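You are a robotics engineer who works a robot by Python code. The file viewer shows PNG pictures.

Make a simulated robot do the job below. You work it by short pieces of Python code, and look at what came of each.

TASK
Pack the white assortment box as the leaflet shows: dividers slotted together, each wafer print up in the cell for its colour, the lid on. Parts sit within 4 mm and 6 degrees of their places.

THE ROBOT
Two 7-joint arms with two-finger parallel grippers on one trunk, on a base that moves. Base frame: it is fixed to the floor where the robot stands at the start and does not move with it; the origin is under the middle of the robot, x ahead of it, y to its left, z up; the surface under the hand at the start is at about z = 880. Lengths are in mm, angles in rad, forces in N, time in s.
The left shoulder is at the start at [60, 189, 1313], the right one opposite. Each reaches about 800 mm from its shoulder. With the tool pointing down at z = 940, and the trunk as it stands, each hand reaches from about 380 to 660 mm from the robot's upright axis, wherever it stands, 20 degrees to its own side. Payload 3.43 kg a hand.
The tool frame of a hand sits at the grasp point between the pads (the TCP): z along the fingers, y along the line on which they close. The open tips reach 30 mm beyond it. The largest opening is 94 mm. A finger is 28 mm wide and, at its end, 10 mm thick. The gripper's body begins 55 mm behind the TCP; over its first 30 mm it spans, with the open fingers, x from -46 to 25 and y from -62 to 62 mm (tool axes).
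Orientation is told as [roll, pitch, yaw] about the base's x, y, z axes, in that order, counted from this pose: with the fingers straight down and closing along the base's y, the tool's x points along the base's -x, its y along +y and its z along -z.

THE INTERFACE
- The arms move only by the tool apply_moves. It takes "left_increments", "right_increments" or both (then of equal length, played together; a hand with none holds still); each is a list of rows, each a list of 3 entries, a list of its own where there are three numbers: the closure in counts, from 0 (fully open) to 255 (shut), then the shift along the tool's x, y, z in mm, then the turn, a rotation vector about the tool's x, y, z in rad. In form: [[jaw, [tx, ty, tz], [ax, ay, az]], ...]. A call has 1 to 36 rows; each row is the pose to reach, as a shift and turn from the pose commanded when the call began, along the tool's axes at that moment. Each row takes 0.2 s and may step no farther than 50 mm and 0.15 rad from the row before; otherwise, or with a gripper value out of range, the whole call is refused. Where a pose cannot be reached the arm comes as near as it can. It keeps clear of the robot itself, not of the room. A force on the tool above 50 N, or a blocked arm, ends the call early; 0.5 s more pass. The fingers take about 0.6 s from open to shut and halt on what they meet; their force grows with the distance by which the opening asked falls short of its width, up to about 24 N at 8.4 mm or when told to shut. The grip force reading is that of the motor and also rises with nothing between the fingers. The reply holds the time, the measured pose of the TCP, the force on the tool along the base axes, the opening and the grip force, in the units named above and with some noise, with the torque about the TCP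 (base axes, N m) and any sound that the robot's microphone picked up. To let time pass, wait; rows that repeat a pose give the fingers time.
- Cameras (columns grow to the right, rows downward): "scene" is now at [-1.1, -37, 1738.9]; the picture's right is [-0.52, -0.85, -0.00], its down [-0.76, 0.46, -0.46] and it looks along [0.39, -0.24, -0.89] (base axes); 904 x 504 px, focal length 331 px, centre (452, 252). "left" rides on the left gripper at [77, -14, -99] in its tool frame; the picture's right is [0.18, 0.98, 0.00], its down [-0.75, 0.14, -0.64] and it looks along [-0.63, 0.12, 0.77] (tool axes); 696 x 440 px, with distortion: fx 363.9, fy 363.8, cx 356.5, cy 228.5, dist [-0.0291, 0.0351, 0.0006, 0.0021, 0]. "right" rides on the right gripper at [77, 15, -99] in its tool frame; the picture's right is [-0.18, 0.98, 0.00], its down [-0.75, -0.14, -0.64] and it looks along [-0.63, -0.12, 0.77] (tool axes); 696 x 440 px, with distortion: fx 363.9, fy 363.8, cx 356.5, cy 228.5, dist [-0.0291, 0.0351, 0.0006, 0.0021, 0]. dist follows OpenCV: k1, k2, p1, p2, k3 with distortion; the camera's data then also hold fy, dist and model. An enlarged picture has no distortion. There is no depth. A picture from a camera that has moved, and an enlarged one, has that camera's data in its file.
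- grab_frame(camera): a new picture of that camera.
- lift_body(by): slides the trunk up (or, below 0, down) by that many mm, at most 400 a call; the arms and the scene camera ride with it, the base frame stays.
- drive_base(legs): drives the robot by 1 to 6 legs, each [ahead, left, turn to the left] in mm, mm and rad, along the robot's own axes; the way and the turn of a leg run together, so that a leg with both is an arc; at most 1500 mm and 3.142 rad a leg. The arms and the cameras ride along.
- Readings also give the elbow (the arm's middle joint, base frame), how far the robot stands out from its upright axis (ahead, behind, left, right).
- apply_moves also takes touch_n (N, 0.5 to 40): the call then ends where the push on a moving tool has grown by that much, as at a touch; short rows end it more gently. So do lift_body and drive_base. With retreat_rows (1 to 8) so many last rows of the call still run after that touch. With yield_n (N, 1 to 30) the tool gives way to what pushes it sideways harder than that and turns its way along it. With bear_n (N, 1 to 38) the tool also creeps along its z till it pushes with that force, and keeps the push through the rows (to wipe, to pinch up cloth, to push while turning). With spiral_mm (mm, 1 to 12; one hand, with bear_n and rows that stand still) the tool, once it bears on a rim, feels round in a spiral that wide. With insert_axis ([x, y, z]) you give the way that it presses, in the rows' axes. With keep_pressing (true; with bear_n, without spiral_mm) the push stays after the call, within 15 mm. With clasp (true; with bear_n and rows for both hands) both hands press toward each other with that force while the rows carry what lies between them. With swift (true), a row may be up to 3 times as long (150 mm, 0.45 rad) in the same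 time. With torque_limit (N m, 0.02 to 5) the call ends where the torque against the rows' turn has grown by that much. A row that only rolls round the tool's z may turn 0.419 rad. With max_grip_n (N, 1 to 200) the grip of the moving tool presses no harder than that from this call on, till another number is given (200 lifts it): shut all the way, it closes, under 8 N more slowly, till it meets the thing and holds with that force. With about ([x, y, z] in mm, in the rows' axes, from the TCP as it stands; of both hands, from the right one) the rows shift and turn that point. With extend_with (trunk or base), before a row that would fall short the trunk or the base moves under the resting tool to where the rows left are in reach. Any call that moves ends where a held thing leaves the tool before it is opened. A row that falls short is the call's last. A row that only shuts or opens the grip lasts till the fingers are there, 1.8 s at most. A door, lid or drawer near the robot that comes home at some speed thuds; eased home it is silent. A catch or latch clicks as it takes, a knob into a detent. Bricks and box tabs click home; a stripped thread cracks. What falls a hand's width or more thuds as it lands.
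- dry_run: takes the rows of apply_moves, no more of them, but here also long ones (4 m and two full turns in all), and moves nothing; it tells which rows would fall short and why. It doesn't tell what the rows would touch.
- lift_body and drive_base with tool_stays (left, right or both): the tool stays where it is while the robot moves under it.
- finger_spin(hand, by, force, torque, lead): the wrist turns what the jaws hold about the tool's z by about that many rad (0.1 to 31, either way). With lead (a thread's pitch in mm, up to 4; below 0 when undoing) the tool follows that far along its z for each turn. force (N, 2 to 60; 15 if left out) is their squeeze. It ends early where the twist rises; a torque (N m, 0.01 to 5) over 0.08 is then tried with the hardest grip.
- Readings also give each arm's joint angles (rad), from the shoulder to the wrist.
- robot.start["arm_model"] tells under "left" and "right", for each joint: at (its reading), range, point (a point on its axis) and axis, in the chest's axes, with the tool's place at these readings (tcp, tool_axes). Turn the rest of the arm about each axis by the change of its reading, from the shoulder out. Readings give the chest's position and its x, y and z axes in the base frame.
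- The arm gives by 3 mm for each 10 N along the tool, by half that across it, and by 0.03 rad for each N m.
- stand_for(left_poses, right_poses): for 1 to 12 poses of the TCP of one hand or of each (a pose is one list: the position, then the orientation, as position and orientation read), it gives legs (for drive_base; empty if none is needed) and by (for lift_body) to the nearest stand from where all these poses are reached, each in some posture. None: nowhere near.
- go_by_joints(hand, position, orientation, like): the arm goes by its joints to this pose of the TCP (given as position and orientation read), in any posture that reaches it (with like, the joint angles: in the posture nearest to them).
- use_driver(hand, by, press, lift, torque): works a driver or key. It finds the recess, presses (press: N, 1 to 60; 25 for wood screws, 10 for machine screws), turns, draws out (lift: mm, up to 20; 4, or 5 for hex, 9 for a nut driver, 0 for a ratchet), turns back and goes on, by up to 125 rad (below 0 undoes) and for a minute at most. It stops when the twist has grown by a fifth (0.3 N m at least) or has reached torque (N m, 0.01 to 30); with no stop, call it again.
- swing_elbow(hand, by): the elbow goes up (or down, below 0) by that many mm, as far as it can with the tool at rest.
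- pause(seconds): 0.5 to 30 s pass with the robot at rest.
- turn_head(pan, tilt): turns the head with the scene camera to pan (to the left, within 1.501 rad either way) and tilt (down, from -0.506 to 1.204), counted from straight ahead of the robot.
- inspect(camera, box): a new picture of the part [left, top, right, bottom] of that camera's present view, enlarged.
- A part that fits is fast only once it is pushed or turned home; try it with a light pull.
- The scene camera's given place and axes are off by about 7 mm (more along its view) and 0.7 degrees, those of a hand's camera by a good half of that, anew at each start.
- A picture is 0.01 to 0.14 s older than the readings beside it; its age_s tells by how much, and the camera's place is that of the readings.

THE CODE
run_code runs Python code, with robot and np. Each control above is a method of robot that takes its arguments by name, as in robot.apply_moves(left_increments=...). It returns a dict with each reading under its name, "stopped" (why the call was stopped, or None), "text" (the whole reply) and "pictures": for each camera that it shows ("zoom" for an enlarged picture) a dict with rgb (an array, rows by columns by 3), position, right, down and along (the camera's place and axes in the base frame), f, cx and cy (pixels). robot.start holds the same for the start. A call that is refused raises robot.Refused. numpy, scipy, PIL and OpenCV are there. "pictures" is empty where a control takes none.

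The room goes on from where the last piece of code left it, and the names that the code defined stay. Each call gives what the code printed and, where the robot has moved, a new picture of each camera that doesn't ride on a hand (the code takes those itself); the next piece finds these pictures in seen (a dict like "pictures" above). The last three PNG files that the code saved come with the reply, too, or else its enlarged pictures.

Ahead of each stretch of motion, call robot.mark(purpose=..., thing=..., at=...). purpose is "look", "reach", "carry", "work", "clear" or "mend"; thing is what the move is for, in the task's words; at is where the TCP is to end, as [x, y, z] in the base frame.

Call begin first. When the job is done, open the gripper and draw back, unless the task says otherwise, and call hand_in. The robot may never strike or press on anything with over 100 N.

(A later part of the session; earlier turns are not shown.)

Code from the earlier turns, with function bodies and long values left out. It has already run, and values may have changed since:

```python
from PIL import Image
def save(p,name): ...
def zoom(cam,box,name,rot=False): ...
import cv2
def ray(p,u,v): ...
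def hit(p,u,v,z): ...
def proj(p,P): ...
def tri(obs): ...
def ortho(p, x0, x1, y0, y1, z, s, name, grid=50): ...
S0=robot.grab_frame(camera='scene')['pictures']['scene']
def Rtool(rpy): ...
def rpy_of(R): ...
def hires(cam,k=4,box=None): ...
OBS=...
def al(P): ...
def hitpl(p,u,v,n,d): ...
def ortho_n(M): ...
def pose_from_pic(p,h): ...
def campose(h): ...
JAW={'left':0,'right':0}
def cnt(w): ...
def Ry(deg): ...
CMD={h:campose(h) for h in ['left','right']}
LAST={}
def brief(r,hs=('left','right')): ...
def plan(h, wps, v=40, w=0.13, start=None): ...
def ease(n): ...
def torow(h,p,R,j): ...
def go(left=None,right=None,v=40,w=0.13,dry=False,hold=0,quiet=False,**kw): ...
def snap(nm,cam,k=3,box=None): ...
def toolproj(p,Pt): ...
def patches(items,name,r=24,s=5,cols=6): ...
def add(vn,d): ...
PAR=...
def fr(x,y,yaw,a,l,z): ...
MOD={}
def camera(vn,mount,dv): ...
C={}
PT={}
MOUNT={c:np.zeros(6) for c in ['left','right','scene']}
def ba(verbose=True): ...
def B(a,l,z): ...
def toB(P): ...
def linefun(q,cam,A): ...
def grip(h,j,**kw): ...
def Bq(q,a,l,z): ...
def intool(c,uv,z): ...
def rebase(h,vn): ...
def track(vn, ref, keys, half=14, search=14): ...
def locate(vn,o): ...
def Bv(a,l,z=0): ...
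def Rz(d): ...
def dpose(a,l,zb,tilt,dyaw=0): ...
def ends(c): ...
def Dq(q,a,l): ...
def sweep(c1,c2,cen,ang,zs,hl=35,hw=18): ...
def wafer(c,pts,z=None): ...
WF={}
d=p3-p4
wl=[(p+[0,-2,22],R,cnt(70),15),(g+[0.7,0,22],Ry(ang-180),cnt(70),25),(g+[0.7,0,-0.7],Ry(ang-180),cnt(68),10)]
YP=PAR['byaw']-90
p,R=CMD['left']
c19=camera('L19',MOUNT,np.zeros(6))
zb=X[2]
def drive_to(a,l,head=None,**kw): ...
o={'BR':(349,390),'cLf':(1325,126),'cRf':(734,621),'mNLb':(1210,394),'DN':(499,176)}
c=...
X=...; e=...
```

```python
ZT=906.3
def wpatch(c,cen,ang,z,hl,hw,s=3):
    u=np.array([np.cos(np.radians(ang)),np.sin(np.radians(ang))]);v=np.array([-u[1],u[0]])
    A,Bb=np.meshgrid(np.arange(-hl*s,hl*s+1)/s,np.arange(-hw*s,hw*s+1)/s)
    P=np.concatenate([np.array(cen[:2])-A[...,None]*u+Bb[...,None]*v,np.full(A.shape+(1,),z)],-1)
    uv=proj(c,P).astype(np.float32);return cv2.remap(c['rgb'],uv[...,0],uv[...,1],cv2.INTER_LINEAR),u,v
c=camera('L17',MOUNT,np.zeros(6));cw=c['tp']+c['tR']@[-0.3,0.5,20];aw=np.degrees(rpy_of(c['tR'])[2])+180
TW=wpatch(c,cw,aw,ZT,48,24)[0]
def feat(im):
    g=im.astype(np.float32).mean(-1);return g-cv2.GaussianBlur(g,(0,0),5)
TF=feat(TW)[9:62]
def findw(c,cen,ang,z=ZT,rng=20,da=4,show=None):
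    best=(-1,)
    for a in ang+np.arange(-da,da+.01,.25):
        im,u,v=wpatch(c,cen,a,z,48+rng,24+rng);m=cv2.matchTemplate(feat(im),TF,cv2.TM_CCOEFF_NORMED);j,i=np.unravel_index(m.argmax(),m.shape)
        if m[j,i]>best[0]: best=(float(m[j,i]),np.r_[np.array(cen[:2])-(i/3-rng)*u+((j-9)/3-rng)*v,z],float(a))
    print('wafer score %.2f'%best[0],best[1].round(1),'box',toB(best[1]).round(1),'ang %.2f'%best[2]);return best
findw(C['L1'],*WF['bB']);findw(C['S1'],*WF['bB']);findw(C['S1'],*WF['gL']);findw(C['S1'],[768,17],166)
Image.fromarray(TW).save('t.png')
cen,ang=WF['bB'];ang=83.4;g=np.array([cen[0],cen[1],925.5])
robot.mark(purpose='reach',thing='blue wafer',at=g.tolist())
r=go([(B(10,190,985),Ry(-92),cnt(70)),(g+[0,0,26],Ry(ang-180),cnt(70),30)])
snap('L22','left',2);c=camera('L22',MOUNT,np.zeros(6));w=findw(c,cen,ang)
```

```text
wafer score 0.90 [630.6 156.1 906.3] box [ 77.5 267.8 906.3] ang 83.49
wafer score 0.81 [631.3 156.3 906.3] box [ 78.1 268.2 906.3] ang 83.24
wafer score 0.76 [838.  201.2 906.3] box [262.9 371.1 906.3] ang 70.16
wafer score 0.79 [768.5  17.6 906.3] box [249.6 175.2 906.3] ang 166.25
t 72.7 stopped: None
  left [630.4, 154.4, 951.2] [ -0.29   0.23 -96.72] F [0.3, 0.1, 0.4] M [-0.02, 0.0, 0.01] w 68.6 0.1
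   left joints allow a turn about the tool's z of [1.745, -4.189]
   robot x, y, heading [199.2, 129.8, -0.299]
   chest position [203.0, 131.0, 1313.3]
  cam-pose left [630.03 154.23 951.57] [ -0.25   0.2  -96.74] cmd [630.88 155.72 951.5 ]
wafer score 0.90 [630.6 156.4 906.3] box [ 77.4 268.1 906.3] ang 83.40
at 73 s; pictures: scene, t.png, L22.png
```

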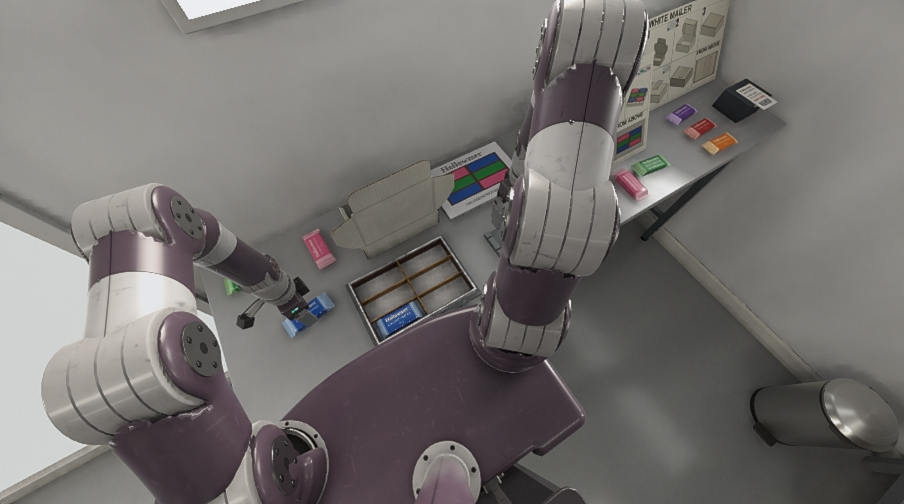

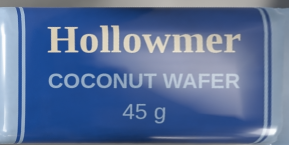

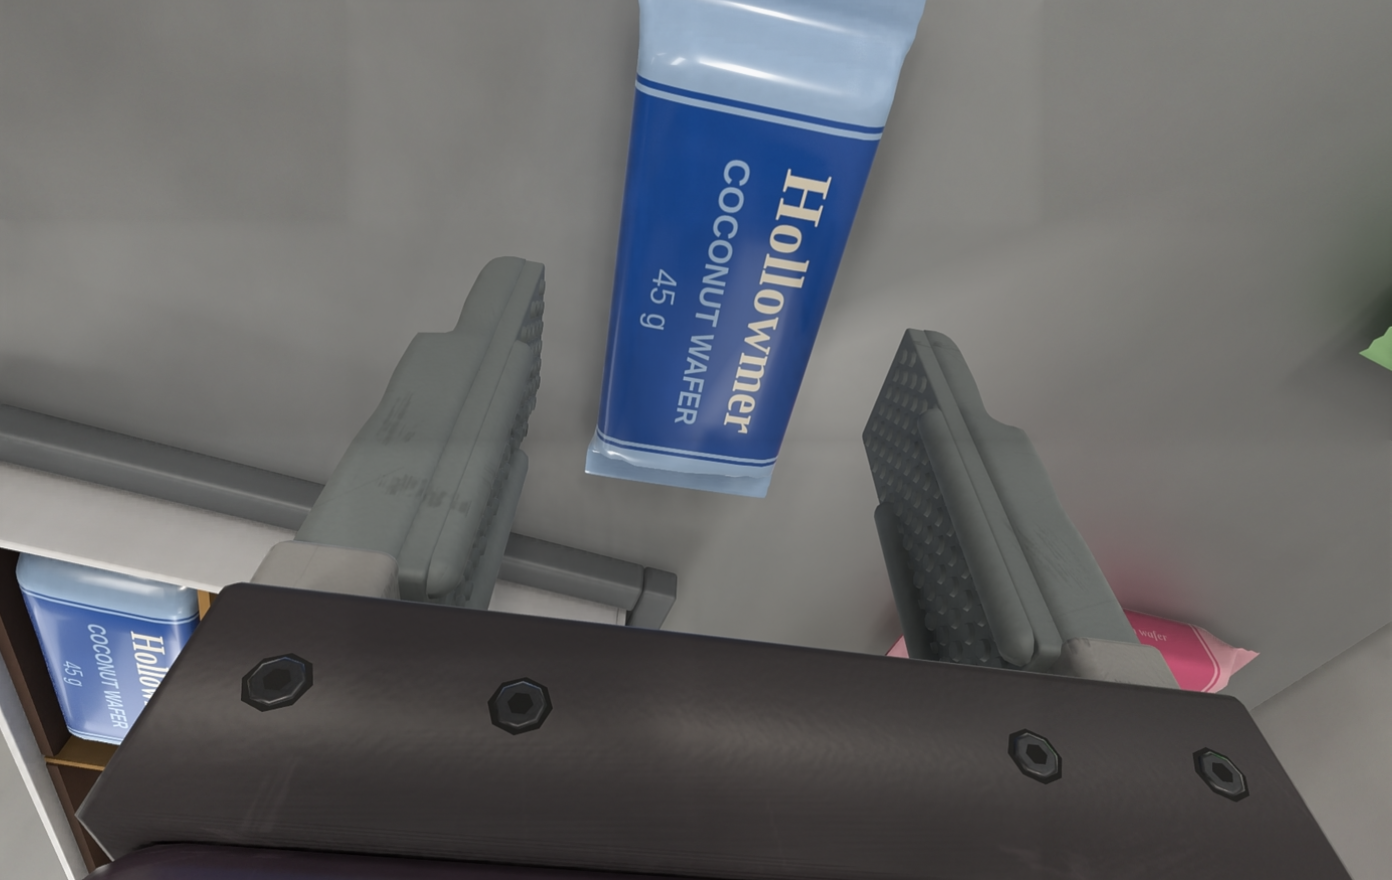

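```python
snap('S22','scene',5,[270,150,470,290]);c=camera('S22',MOUNT,np.zeros(6));C['S22']=c
N=[22]
def look(h,k=2):
    N[0]+=1;nm=h[0].upper()+str(N[0]);snap(nm,h,k);C[nm]=camera(nm,MOUNT,np.zeros(6));return C[nm]
def yawof(R): return np.degrees(rpy_of(R)[2])
HELD={}
def take(h,w,c,z=925.7):
    err=CMD[h][0]-c['tp'];g=np.r_[w[1][:2],z]+0.6*err
    r=go(**{h:[(g,Ry(w[2]-180),JAW[h],10)]})
    c=look(h);w2=findw(c,w[1],w[2]);off=c['tR'].T@(w2[1]-c['tp']);print('in fingers',off.round(1))
    assert w2[0]>0.6 and abs(off[0])<6 and abs(off[1])<4 and r['stopped'] is None
    r=grip(h,255,max_grip_n=10);assert 45<r[h+'_grip_width']<54
    HELD[h]=off
def held(h):
    c=look(h);P=c['tp']+c['tR']@[HELD[h][0],0,HELD[h][2]];w=findw(c,P,yawof(c['tR'])+180,z=P[2],rng=8);print('tcp',toB(c['tp']).round(1));return c,w
take('left',w,camera('L22',MOUNT,np.zeros(6)))
p,R=CMD['left'];a,l=59,-68.5-HELD['left'][0]
robot.mark(purpose='carry',thing='blue wafer',at=B(a,l,947).tolist())
r=go([(p+[0,0,46],R,255,18),(B(a,l+6,976),Ry(YP),255,40),(B(a,l,963),Ry(YP),255,8)])
c,w=held('left')
```

```text
t 73.7 stopped: None
  left [630.7, 156.1, 925.5] [ -0.17   0.23 -96.72] F [0.3, 0.3, -0.1] M [-0.02, 0.0, -0.03] w 68.6 0.0
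   left joints allow a turn about the tool's z of [1.745, -6.283]
   robot x, y, heading [199.2, 129.8, -0.299]
   chest position [203.0, 130.9, 1313.3]
  cam-pose left [630.52 156.72 925.76] [ -0.22   0.14 -96.71] cmd [631.02 157.26 925.77]
wafer score 0.91 [630.6 156.4 906.3] box [ 77.4 268.1 906.3] ang 83.40
in fingers [-0.1  0.1 19.3]
t 75.1 stopped: None
  left [630.8, 156.3, 925.8] [  0.     0.17 -96.66] F [0.7, 0.2, 2.5] M [-0.01, -0.04, 0.03] w 48.5 8.5
   left_mean force [-0.35, -0.21, 0.25]
   right_mean force [0.05, -0.13, 0.12]
   left joints allow a turn about the tool's z of [1.745, -6.283]
   robot x, y, heading [199.2, 129.8, -0.299]
   chest position [202.8, 131.1, 1313.4]
t 79.0 stopped: None
  left [514.4, -161.2, 963.7] [   0.06    0.17 -106.86] F [0.0, 0.6, -0.8] M [-0.02, -0.01, -0.02] w 48.5 8.2
   left joints allow a turn about the tool's z of [2.269, -3.665]
   robot x, y, heading [199.2, 129.8, -0.299]
   chest position [202.1, 129.2, 1313.9]
  cam-pose left [ 515.31 -160.37  964.46] [   0.14    0.05 -106.79] cmd [ 515.42 -160.32  963.  ]
wafer score 0.85 [ 515.  -160.5  944.8] box [ 58.6 -68.7 944.8] ang 73.18
tcp [ 58.6 -69.1 964.1]
at 79 s; pictures: scene, S22.png, L23.png, L24.png
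```

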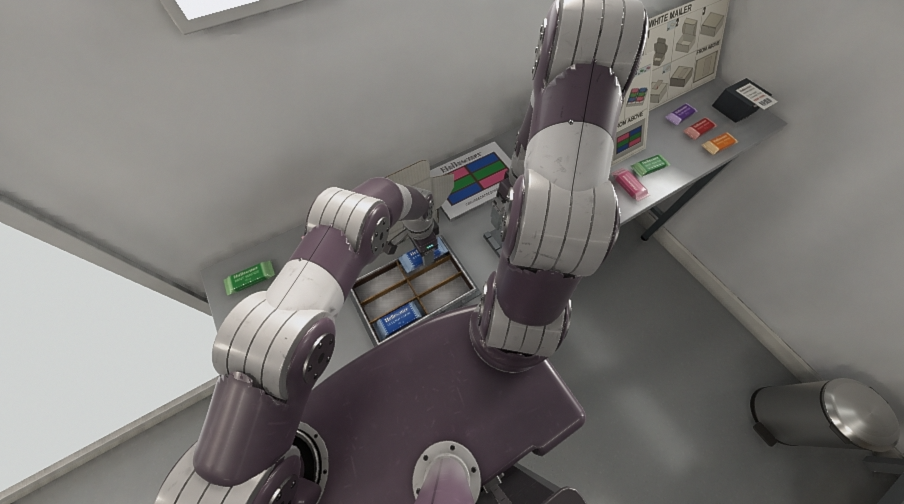

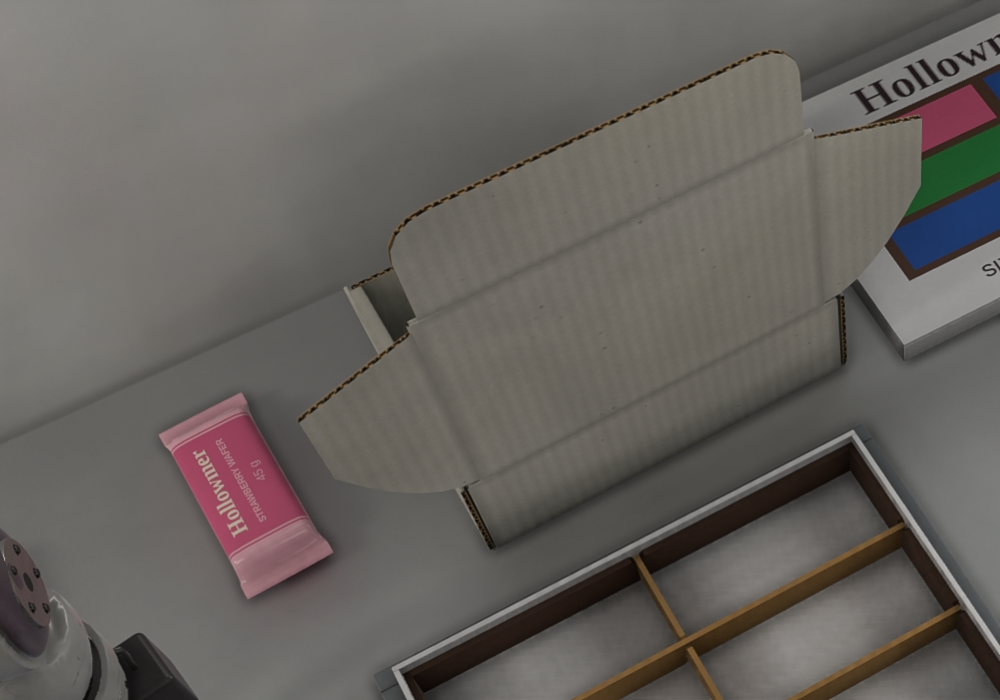

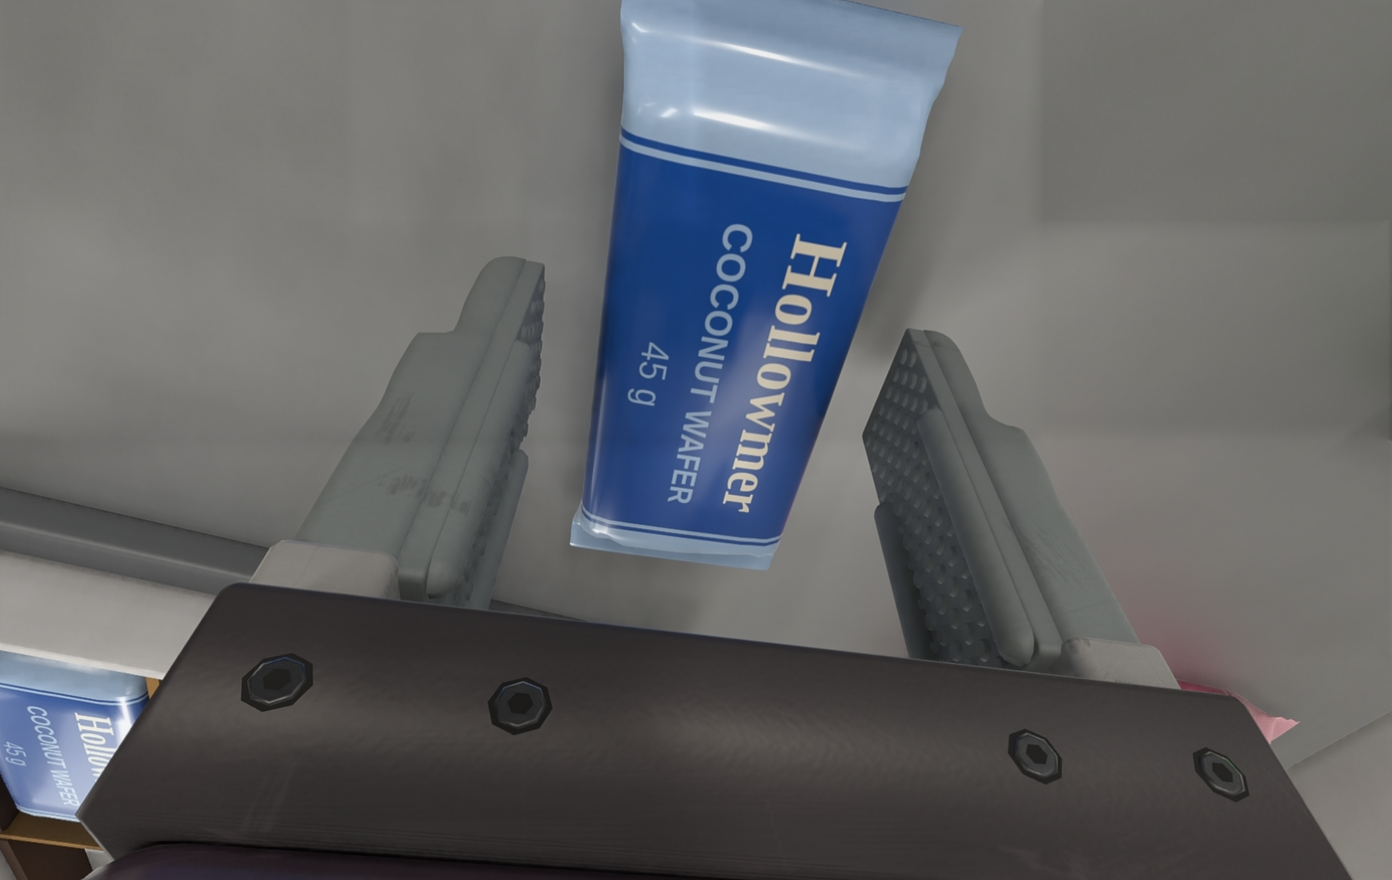

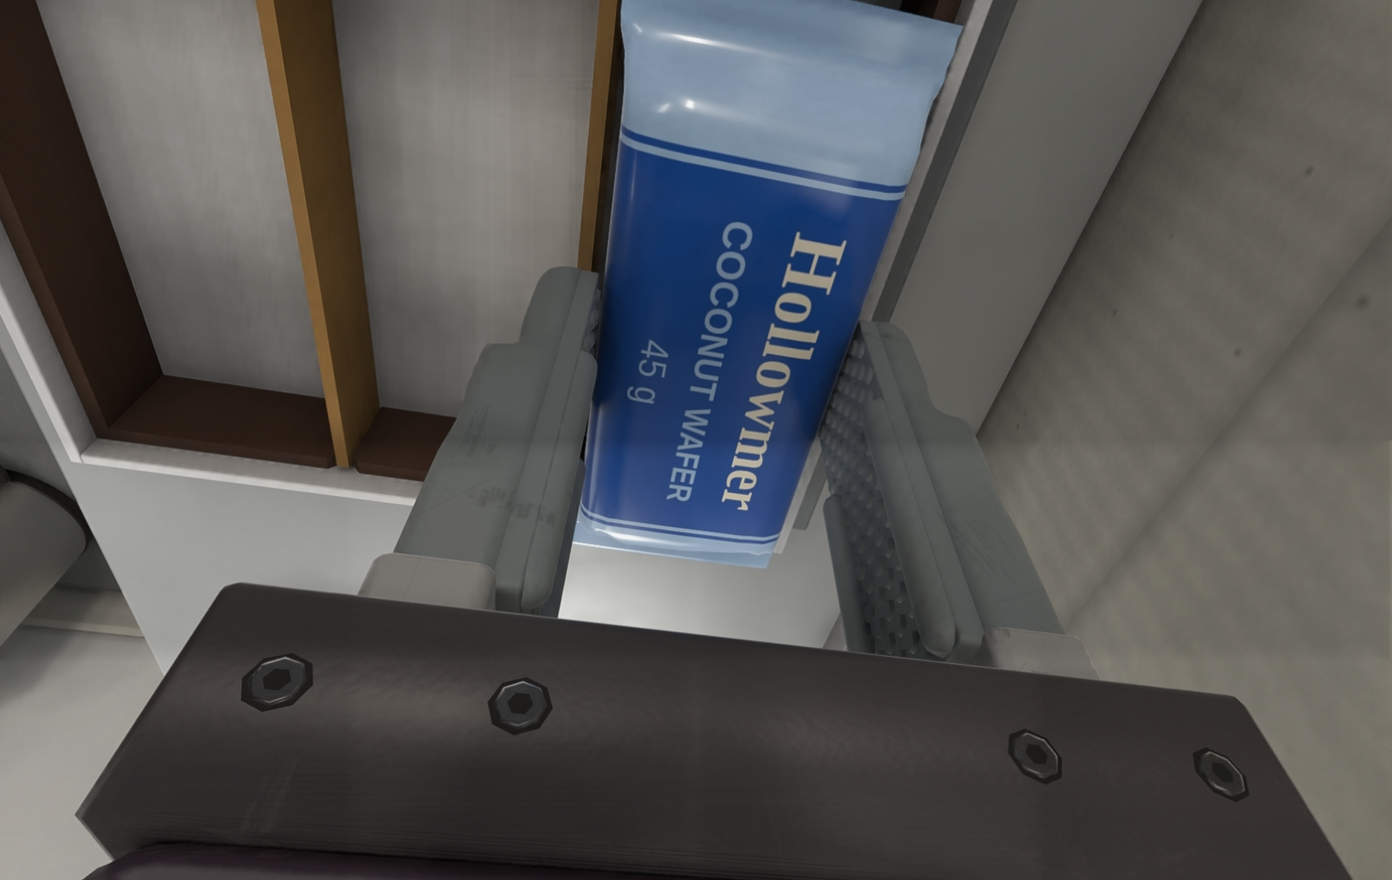

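```python
def put(h,a,l,w,z):
    e=np.array([a,l])-toB(w[1])[:2];assert w[0]>0.6 and abs(e).max()<6
    e=Bv(*(0.55*e));p,R=CMD[h];dz=z-p[2]
    r=go(**{h:[(p+e+[0,0,-5],R,255,3),(p+e+[0,0,dz],R,255,3.5)]},touch_n=3)
    assert r[h+'_position'][2]<z+3
    p,R=CMD[h];robot.mark(purpose='clear',thing='wafer',at=(p+[0,0,35]).tolist())
    r=go(**{h:[(p+[0,0,.5],R,cnt(60),2)]},hold=2,quiet=True);print('w',r[h+'_grip_width'],r['stopped'])
X,e=tri([(C['S1'],530,351),(C['S22'],298,420)]);print('left flap',toB(X),e)
WF['pL']=findw(C['S22'],[768,17],166)[1:]
locate('L24',{'NR':(72,463),'cRn':(163,375),'FR':(783,555)})
put('left',59,-68.5,w,946.8)
p,R=CMD['left'];cen,ang=np.array([838,201.2]),70.16;g=np.r_[cen,925.7]
wl=[(p+[0,0,30],R,cnt(62),20),(B(58,200,985),R,cnt(70),45),(g+[0,0,26],Ry(ang-180),cnt(70),35)]
d=go(wl,dry=True)
if 'every' in d['text']:
    robot.mark(purpose='reach',thing='green wafer',at=g.tolist())
    r=go(wl);c=look('left');w=findw(c,cen,ang)
zoom('scene',[330,220,500,350],'s.png');
```

```text
left flap [ 148.99558623  119.34319872 1074.53225494] [0.03, 0.03]
wafer score 0.83 [768.8  17.5 906.3] box [250.  175.2 906.3] ang 166.25
Traceback (most recent call last):
  File "code44", line 11, in <module>
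    locate('L24',{'NR':(72,463),'cRn':(163,375),'FR':(783,555)})
    ~~~~~~^^^^^^^^^^^^^^^^^^^^^^^^^^^^^^^^^^^^^^^^^^^^^^^^^^^^^^
  File "code18", line 20, in locate
    s=least_squares(f,np.zeros(6),x_scale=[1,1,1,.002,.002,.002]);C[vn]=c=camera(vn,MOUNT,s.x);DV[vn]=s.x
  File "code18", line 19, in <lambda>
    f=lambda d:np.concatenate([(proj(camera(vn,MOUNT,d),PT[k])-uv)/1.0 for k,uv in o.items()]+[d/np.array([.8]*3+[.0015]*3)])
                                                        ~~^^^
KeyError: 'cRn'
at 79 s; pictures: none, as the robot has not moved
```

```python
for k in MOD: PT[k]=MOD[k](PAR)
locate('L24',{'NR':(72,463),'cRn':(163,375),'FR':(783,555)})
put('left',59,-68.5,w,946.8)
p,R=CMD['left'];cen,ang=np.array([838,201.2]),70.16;g=np.r_[cen,925.7]
wl=[(p+[0,0,30],R,cnt(62),20),(B(58,200,985),R,cnt(70),45),(g+[0,0,26],Ry(ang-180),cnt(70),35)]
d=go(wl,dry=True)
if 'every' in d['text']:
    robot.mark(purpose='reach',thing='green wafer',at=g.tolist())
    r=go(wl);c=look('left');w=findw(c,cen,ang)
zoom('scene',[330,220,500,350],'s.png');
```

```text
L24 3 feat rms 0.37 d [ 0.53 -0.66 -1.  ] [-0.01 -0.05  0.01]
  tcp [ 515.39 -161.45  963.08] box [ 59.3  -69.54 963.08] rpy [   0.14    0.12 -106.81]
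t 81.1 stopped: None
  left [515.4, -160.2, 947.1] [   0.06    0.17 -106.86] F [-0.8, -0.2, -1.4] M [0.01, 0.0, 0.0] w 48.5 7.6
   left joints allow a turn about the tool's z of [2.269, -3.665]
   robot x, y, heading [199.2, 129.8, -0.299]
   chest position [202.2, 129.0, 1313.9]
  cam-pose left [ 515.41 -159.94  946.96] [   0.04    0.11 -106.76] cmd [ 515.65 -160.26  946.8 ]
w 60.6 None
21 rows: every row is in reach
t 87.3 stopped: None
  left [835.4, 199.0, 952.1] [  -0.34    0.   -109.89] F [1.0, 0.8, -0.4] M [0.03, 0.0, 0.03] w 69.5 0.1
   left joints allow a turn about the tool's z of [1.222, -4.712]
   robot x, y, heading [199.2, 129.8, -0.299]
   chest position [202.6, 131.3, 1312.5]
  cam-pose left [834.   201.23 952.8 ] [  -0.27   -0.13 -109.91] cmd [838.  201.2 951.7]
wafer score 0.91 [837.  200.5 906.3] box [262.2 370.1 906.3] ang 70.16
at 87 s; pictures: scene, L25.png, s.png
```

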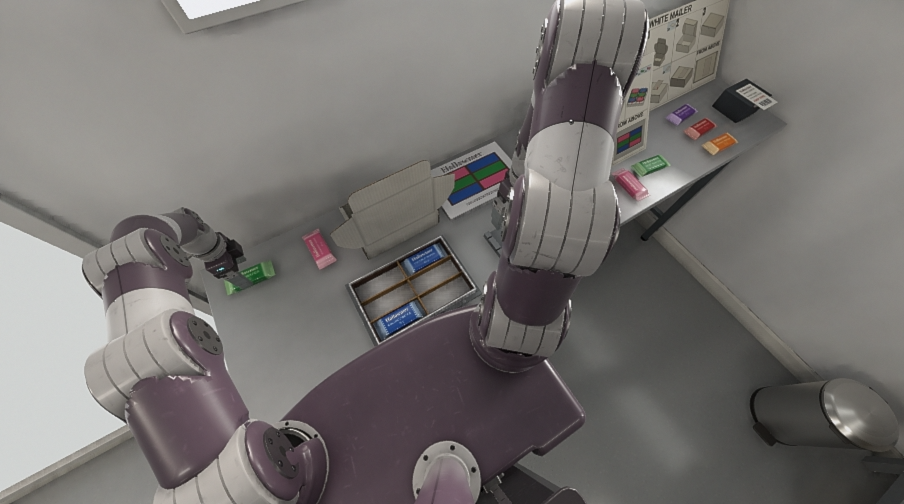

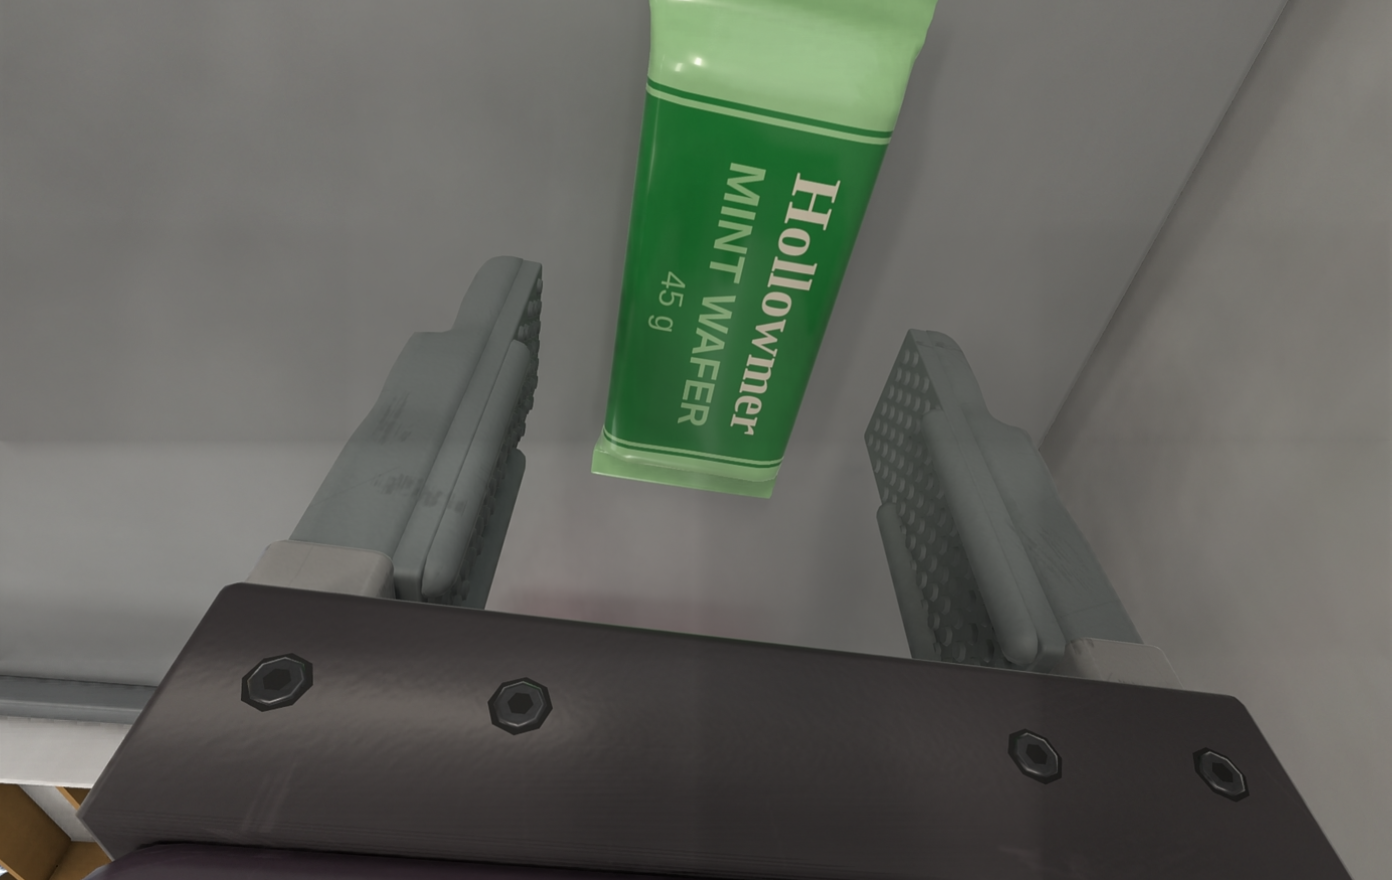

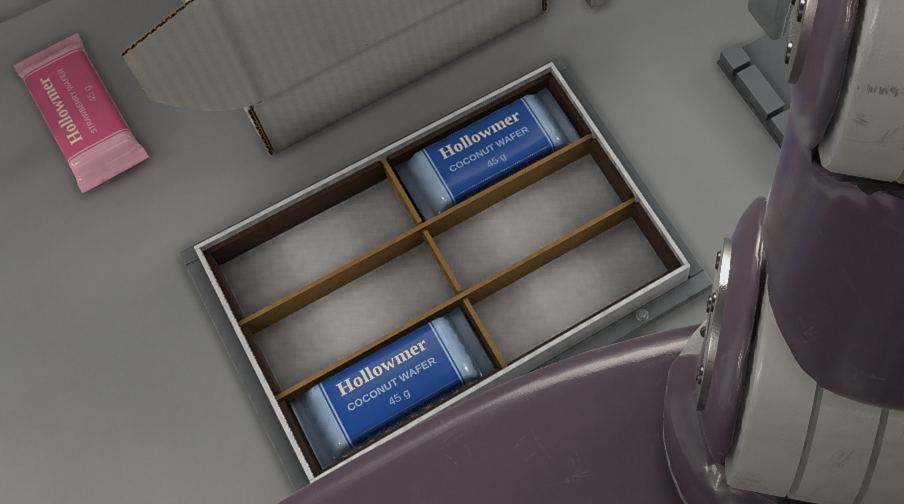

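```python
take('left',w,c)
p,R=CMD['left'];a,l=0,68.5-HELD['left'][0]
robot.mark(purpose='carry',thing='green wafer',at=B(a,l,941).tolist())
r=go([(p+[0,0,44],R,255,18),(B(75,210,978),Ry(YP),255,40),(B(a+1,l+6,975),Ry(YP),255,40),(B(a,l,963),Ry(YP),255,8)])
c,w=held('left')
import os;os.remove('L%d.png'%(N[0]-1))
```

```text
t 88.7 stopped: None
  left [838.6, 202.2, 924.7] [  -0.4     0.06 -109.84] F [-0.1, -0.7, 0.9] M [0.0, 0.03, -0.01] w 69.5 0.1
   left joints allow a turn about the tool's z of [1.222, -4.712]
   robot x, y, heading [199.2, 129.8, -0.299]
   chest position [202.6, 131.3, 1312.5]
  cam-pose left [838.45 202.3  925.46] [  -0.4    -0.19 -109.9 ] cmd [839.01 201.14 925.25]
wafer score 0.92 [837.8 200.6 906.3] box [262.9 370.4 906.3] ang 69.91
in fingers [-1.8 -0.  18.8]
t 90.4 stopped: None
  left [838.5, 201.8, 924.3] [   0.     -0.29 -109.72] F [-0.9, 0.1, 0.0] M [0.01, -0.03, 0.0] w 49.1 9.8
   left_mean force [0.04, -0.16, 0.08]
   right_mean force [0.03, -0.04, -0.02]
   left joints allow a turn about the tool's z of [1.222, -4.712]
   robot x, y, heading [199.2, 129.8, -0.299]
   chest position [202.5, 131.4, 1312.5]
t 94.8 stopped: None
  left [498.0, -11.7, 964.8] [   0.11   -0.06 -106.97] F [0.2, -0.2, 0.3] M [0.0, -0.06, 0.01] w 49.1 9.1
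   left joints allow a turn about the tool's z of [2.094, -3.84]
   robot x, y, heading [199.2, 129.8, -0.299]
   chest position [201.9, 129.0, 1313.2]
  cam-pose left [497.69 -11.29 964.86] [   0.06   -0.18 -107.06] cmd [499.18 -10.41 963.  ]
wafer score 0.87 [497.5 -14.  946.1] box [ -0.6  66.4 946.1] ang 72.98
tcp [ -1.   68.9 964.8]
at 95 s; pictures: scene, L27.png
```

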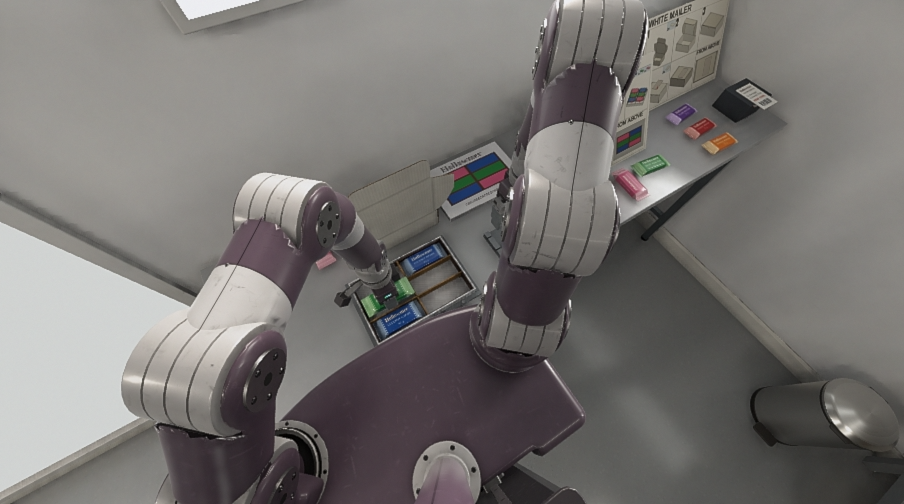

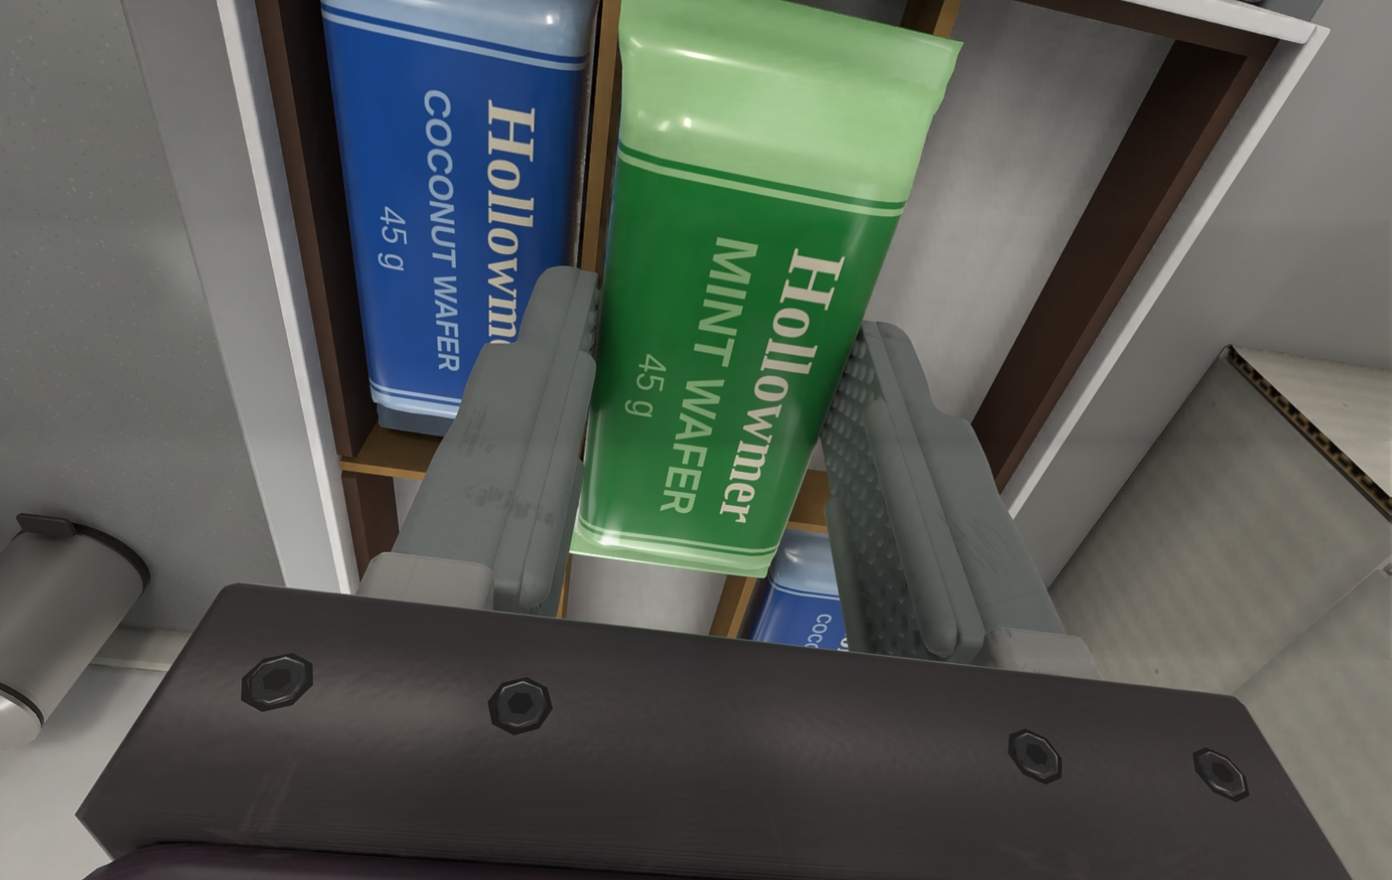

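```python
put('left',0,68.5,w,940.6)
p,R=CMD['left'];cen,ang=WF['pL'];g=np.r_[cen[:2],925.7]
wl=[(p+[0,0,32],R,cnt(62),20),(B(95,232,985),Ry(-55),cnt(70),45),(B(238,205,975),Ry(ang-180),cnt(70),40),(g+[0,0,26],Ry(ang-180),cnt(70),20)]
d=go(wl,dry=True)
if 'every' in d['text']:
    robot.mark(purpose='reach',thing='pink wafer',at=g.tolist())
    r=go(wl);c=look('left');w=findw(c,cen,ang)
zoom('scene',[330,220,500,350],'s.png');
```

```text
t 96.8 stopped: None
  left [500.0, -6.9, 941.6] [   0.     -0.06 -106.97] F [-0.3, 0.9, 0.4] M [-0.04, 0.06, -0.03] w 49.1 8.7
   left joints allow a turn about the tool's z of [2.094, -3.84]
   robot x, y, heading [199.2, 129.8, -0.299]
   chest position [202.0, 129.1, 1313.2]
  cam-pose left [499.4   -8.32 941.27] [   0.11   -0.18 -106.96] cmd [499.85  -9.39 940.6 ]
w 59.7 None
18 rows: every row is in reach
t 101.8 stopped: None
  left [768.5, 18.9, 951.7] [ -0.17   0.34 -13.75] F [-0.4, -0.3, 0.0] M [0.0, 0.0, 0.02] w 68.7 0.0
   left joints allow a turn about the tool's z of [3.316, -2.618]
   robot x, y, heading [199.2, 129.8, -0.299]
   chest position [203.6, 130.7, 1313.6]
  cam-pose left [768.82  18.9  952.97] [ -0.01   0.24 -13.75] cmd [768.81  17.49 951.7 ]
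wafer score 0.86 [768.1  17.3 906.3] box [249.3 174.8 906.3] ang 166.25
at 102 s; pictures: scene, L28.png, s.png
```

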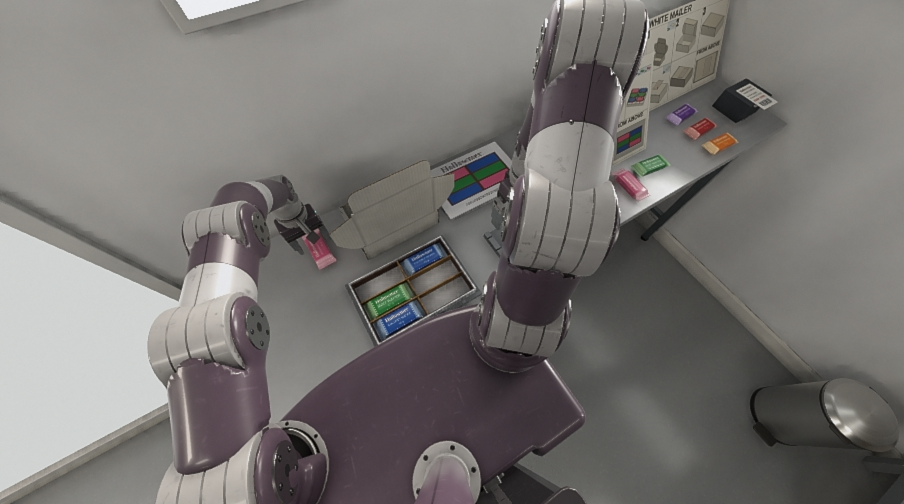

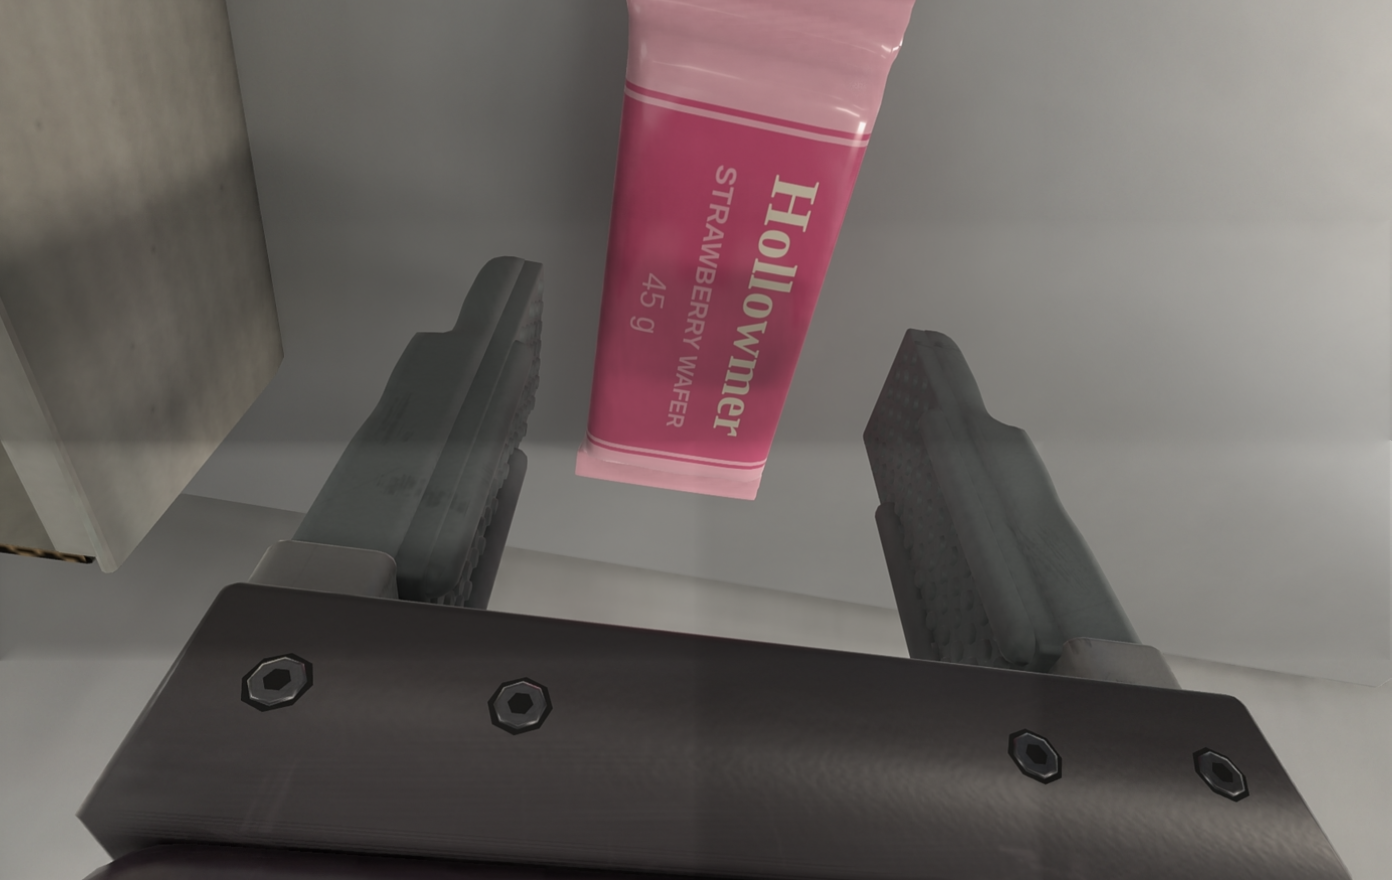

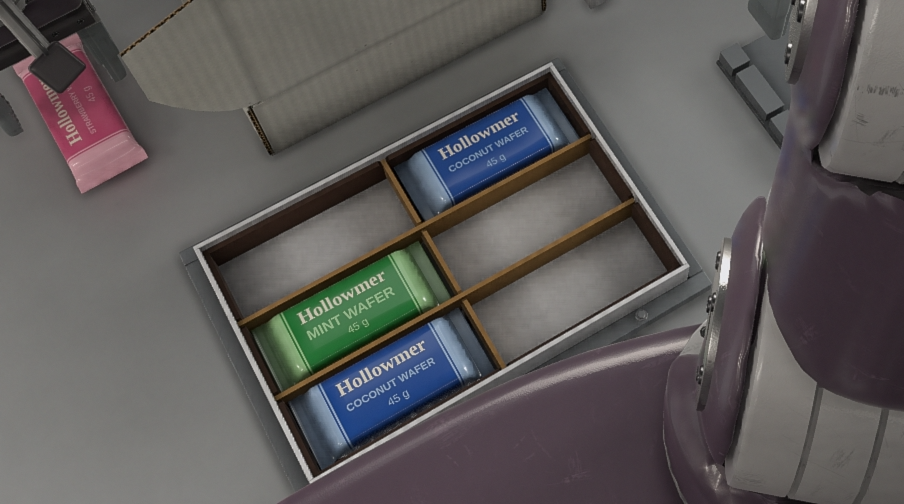

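```python
take('left',w,c)
p,R=CMD['left'];a,l=59,68.5-HELD['left'][0]
robot.mark(purpose='carry',thing='pink wafer',at=B(a,l,947).tolist())
r=go([(p+[0,0,20],R,255,15),(B(235,208,970),R,255,30),(B(85,228,978),Ry(-72),255,40),(B(58,160,978),Ry(-98),255,40),(B(a,l+5,975),Ry(YP),255,35),(B(a,l,963),Ry(YP),255,8)])
c,w=held('left')
os.remove('L%d.png'%(N[0]-1))
```

```text
t 103.1 stopped: None
  left [767.4, 16.3, 924.5] [ -0.06   0.23 -13.64] F [-0.6, -0.1, -0.2] M [0.01, 0.02, 0.0] w 68.7 0.0
   left joints allow a turn about the tool's z of [3.316, -2.618]
   robot x, y, heading [199.2, 129.8, -0.299]
   chest position [203.5, 130.6, 1313.6]
  cam-pose left [768.43  16.09 926.29] [ -0.11   0.21 -13.76] cmd [768.17  16.48 925.32]
wafer score 0.90 [767.8  17.4 906.3] box [249.  174.8 906.3] ang 166.00
in fingers [ 0.4  1.2 19.1]
t 104.7 stopped: None
  left [768.4, 15.7, 924.1] [  0.     0.23 -13.64] F [0.8, -0.3, 0.6] M [-0.01, -0.03, 0.0] w 48.8 9.0
   left_mean force [-0.04, 0.17, 0.07]
   right_mean force [-0.16, -0.26, 0.09]
   left joints allow a turn about the tool's z of [3.316, -2.618]
   robot x, y, heading [199.2, 129.8, -0.299]
   chest position [203.5, 130.6, 1313.6]
t 109.1 stopped: None
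  left [556.8, -29.2, 964.0] [  -0.17   -0.17 -107.09] F [0.5, 0.5, -0.2] M [-0.03, 0.0, 0.04] w 48.6 9.5
   left joints allow a turn about the tool's z of [1.92, -3.84]
   robot x, y, heading [199.2, 129.8, -0.299]
   chest position [201.7, 130.8, 1312.8]
  cam-pose left [556.44 -29.75 963.62] [  -0.01   -0.24 -107.06] cmd [555.02 -29.61 963.  ]
wafer score 0.88 [556.8 -29.9 944.7] box [ 60.8  68.4 944.7] ang 73.17
tcp [ 60.5  68.7 963.8]
at 109 s; pictures: scene, L30.png
```

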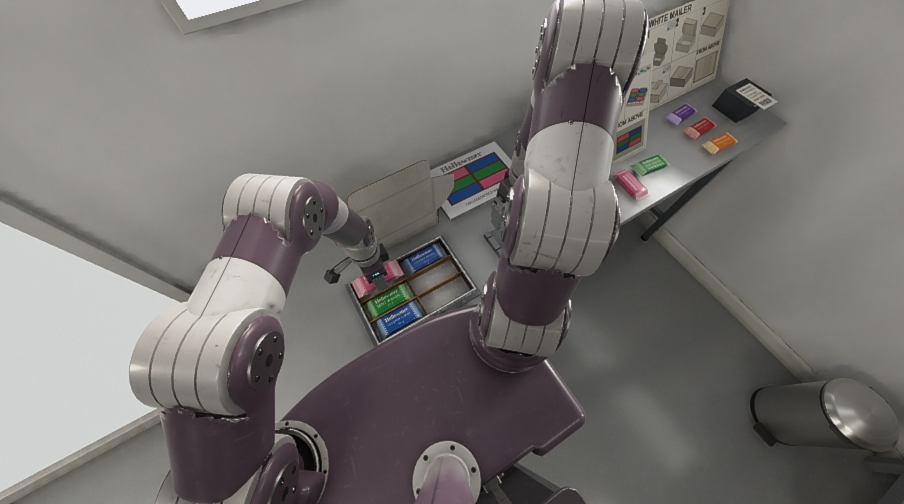

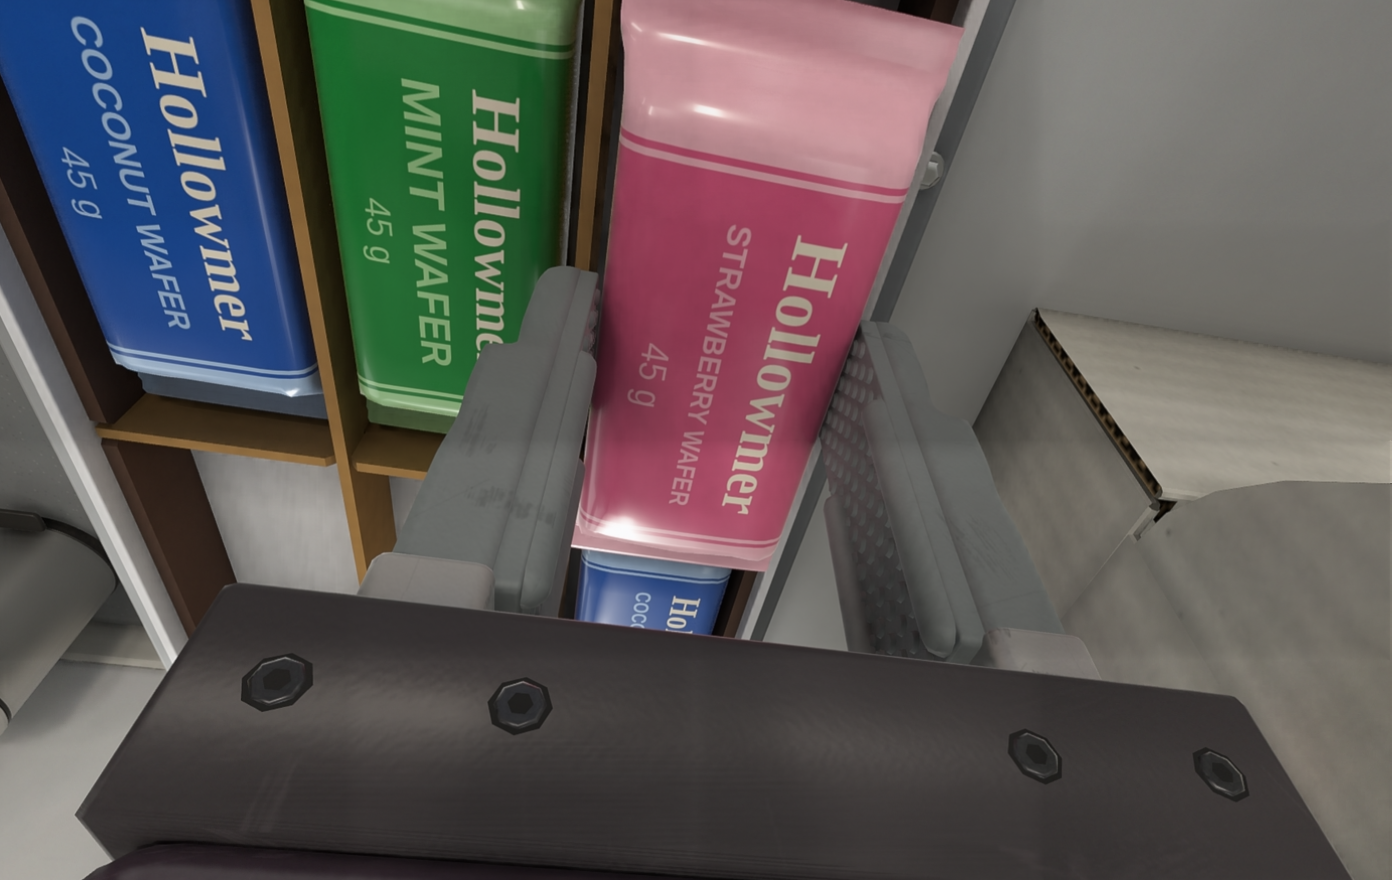

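```python
put('left',59,68.5,w,946.8)
for vn,uv in [('R1',(1990,500)),('R1',(1965,990)),('R10',(1950,960))]: print('floor',toB(hit(C[vn],*uv,10)).round(0))
bl=hit(camera('R16',MOUNT,np.zeros(6)),359,339,882);print('leaflet BL',toB(bl),toB(hit(C['S15'],478,506,882)),'BR',toB(hit(C['S15'],958,404,882)),'foot',toB(hit(C['S15'],395,326,882)))
n=Bv(0,1);print('TL',toB(hitpl(C['S15'],489,94,n,bl@n)),'TR',toB(hitpl(C['S15'],1040,0,n,hit(C['S15'],958,404,882)@n)))
WF['pR']=findw(C['S15'],*wafer(C['S15'],[(894,590),(834,601),(763,466),(824,457)]))[1:]
WF['gR']=findw(C['S15'],*wafer(C['S15'],[(883,510),(859,456),(1011,439),(1039,494)]))[1:]
```

```text
t 110.8 stopped: None
  left [553.9, -29.7, 946.5] [  -0.17   -0.17 -106.97] F [0.3, 0.2, -0.1] M [-0.01, -0.03, -0.01] w 48.6 9.4
   left joints allow a turn about the tool's z of [1.92, -3.84]
   robot x, y, heading [199.2, 129.8, -0.299]
   chest position [201.9, 131.1, 1312.8]
  cam-pose left [553.33 -29.12 946.28] [  -0.03   -0.29 -107.03] cmd [554.09 -29.24 946.8 ]
w 59.6 None
floor [-978.  434.   10.]
floor [-1273.  1482.    10.]
floor [-1049.  1526.    10.]
leaflet BL [  46.92033028 -519.19690141  882.        ] [  46.02804762 -520.45998703  882.        ] BR [  46.42523292 -940.99884761  882.        ] foot [ 237.10719884 -518.88654496  882.        ]
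TL [ 196.4325086  -519.19690141 1143.51981153] TR [ 206.18292091 -940.99884761 1133.46692928]
[ 213.8 -802.1  893. ] box [ -43.6 -770.   893. ] len 126.0 w 48.5 51.2 ang 160.17
wafer score 0.81 [ 213.3 -801.5  906.3] box [ -44.2 -769.7  906.3] ang 159.92
[ 201.4 -919.4  893. ] box [ -21.5 -886.   893. ] len 127.3 w 52.1 53.8 ang 66.43
wafer score 0.77 [ 202.  -918.2  906.3] box [ -21.3 -884.7  906.3] ang 65.43
at 112 s; pictures: scene
```

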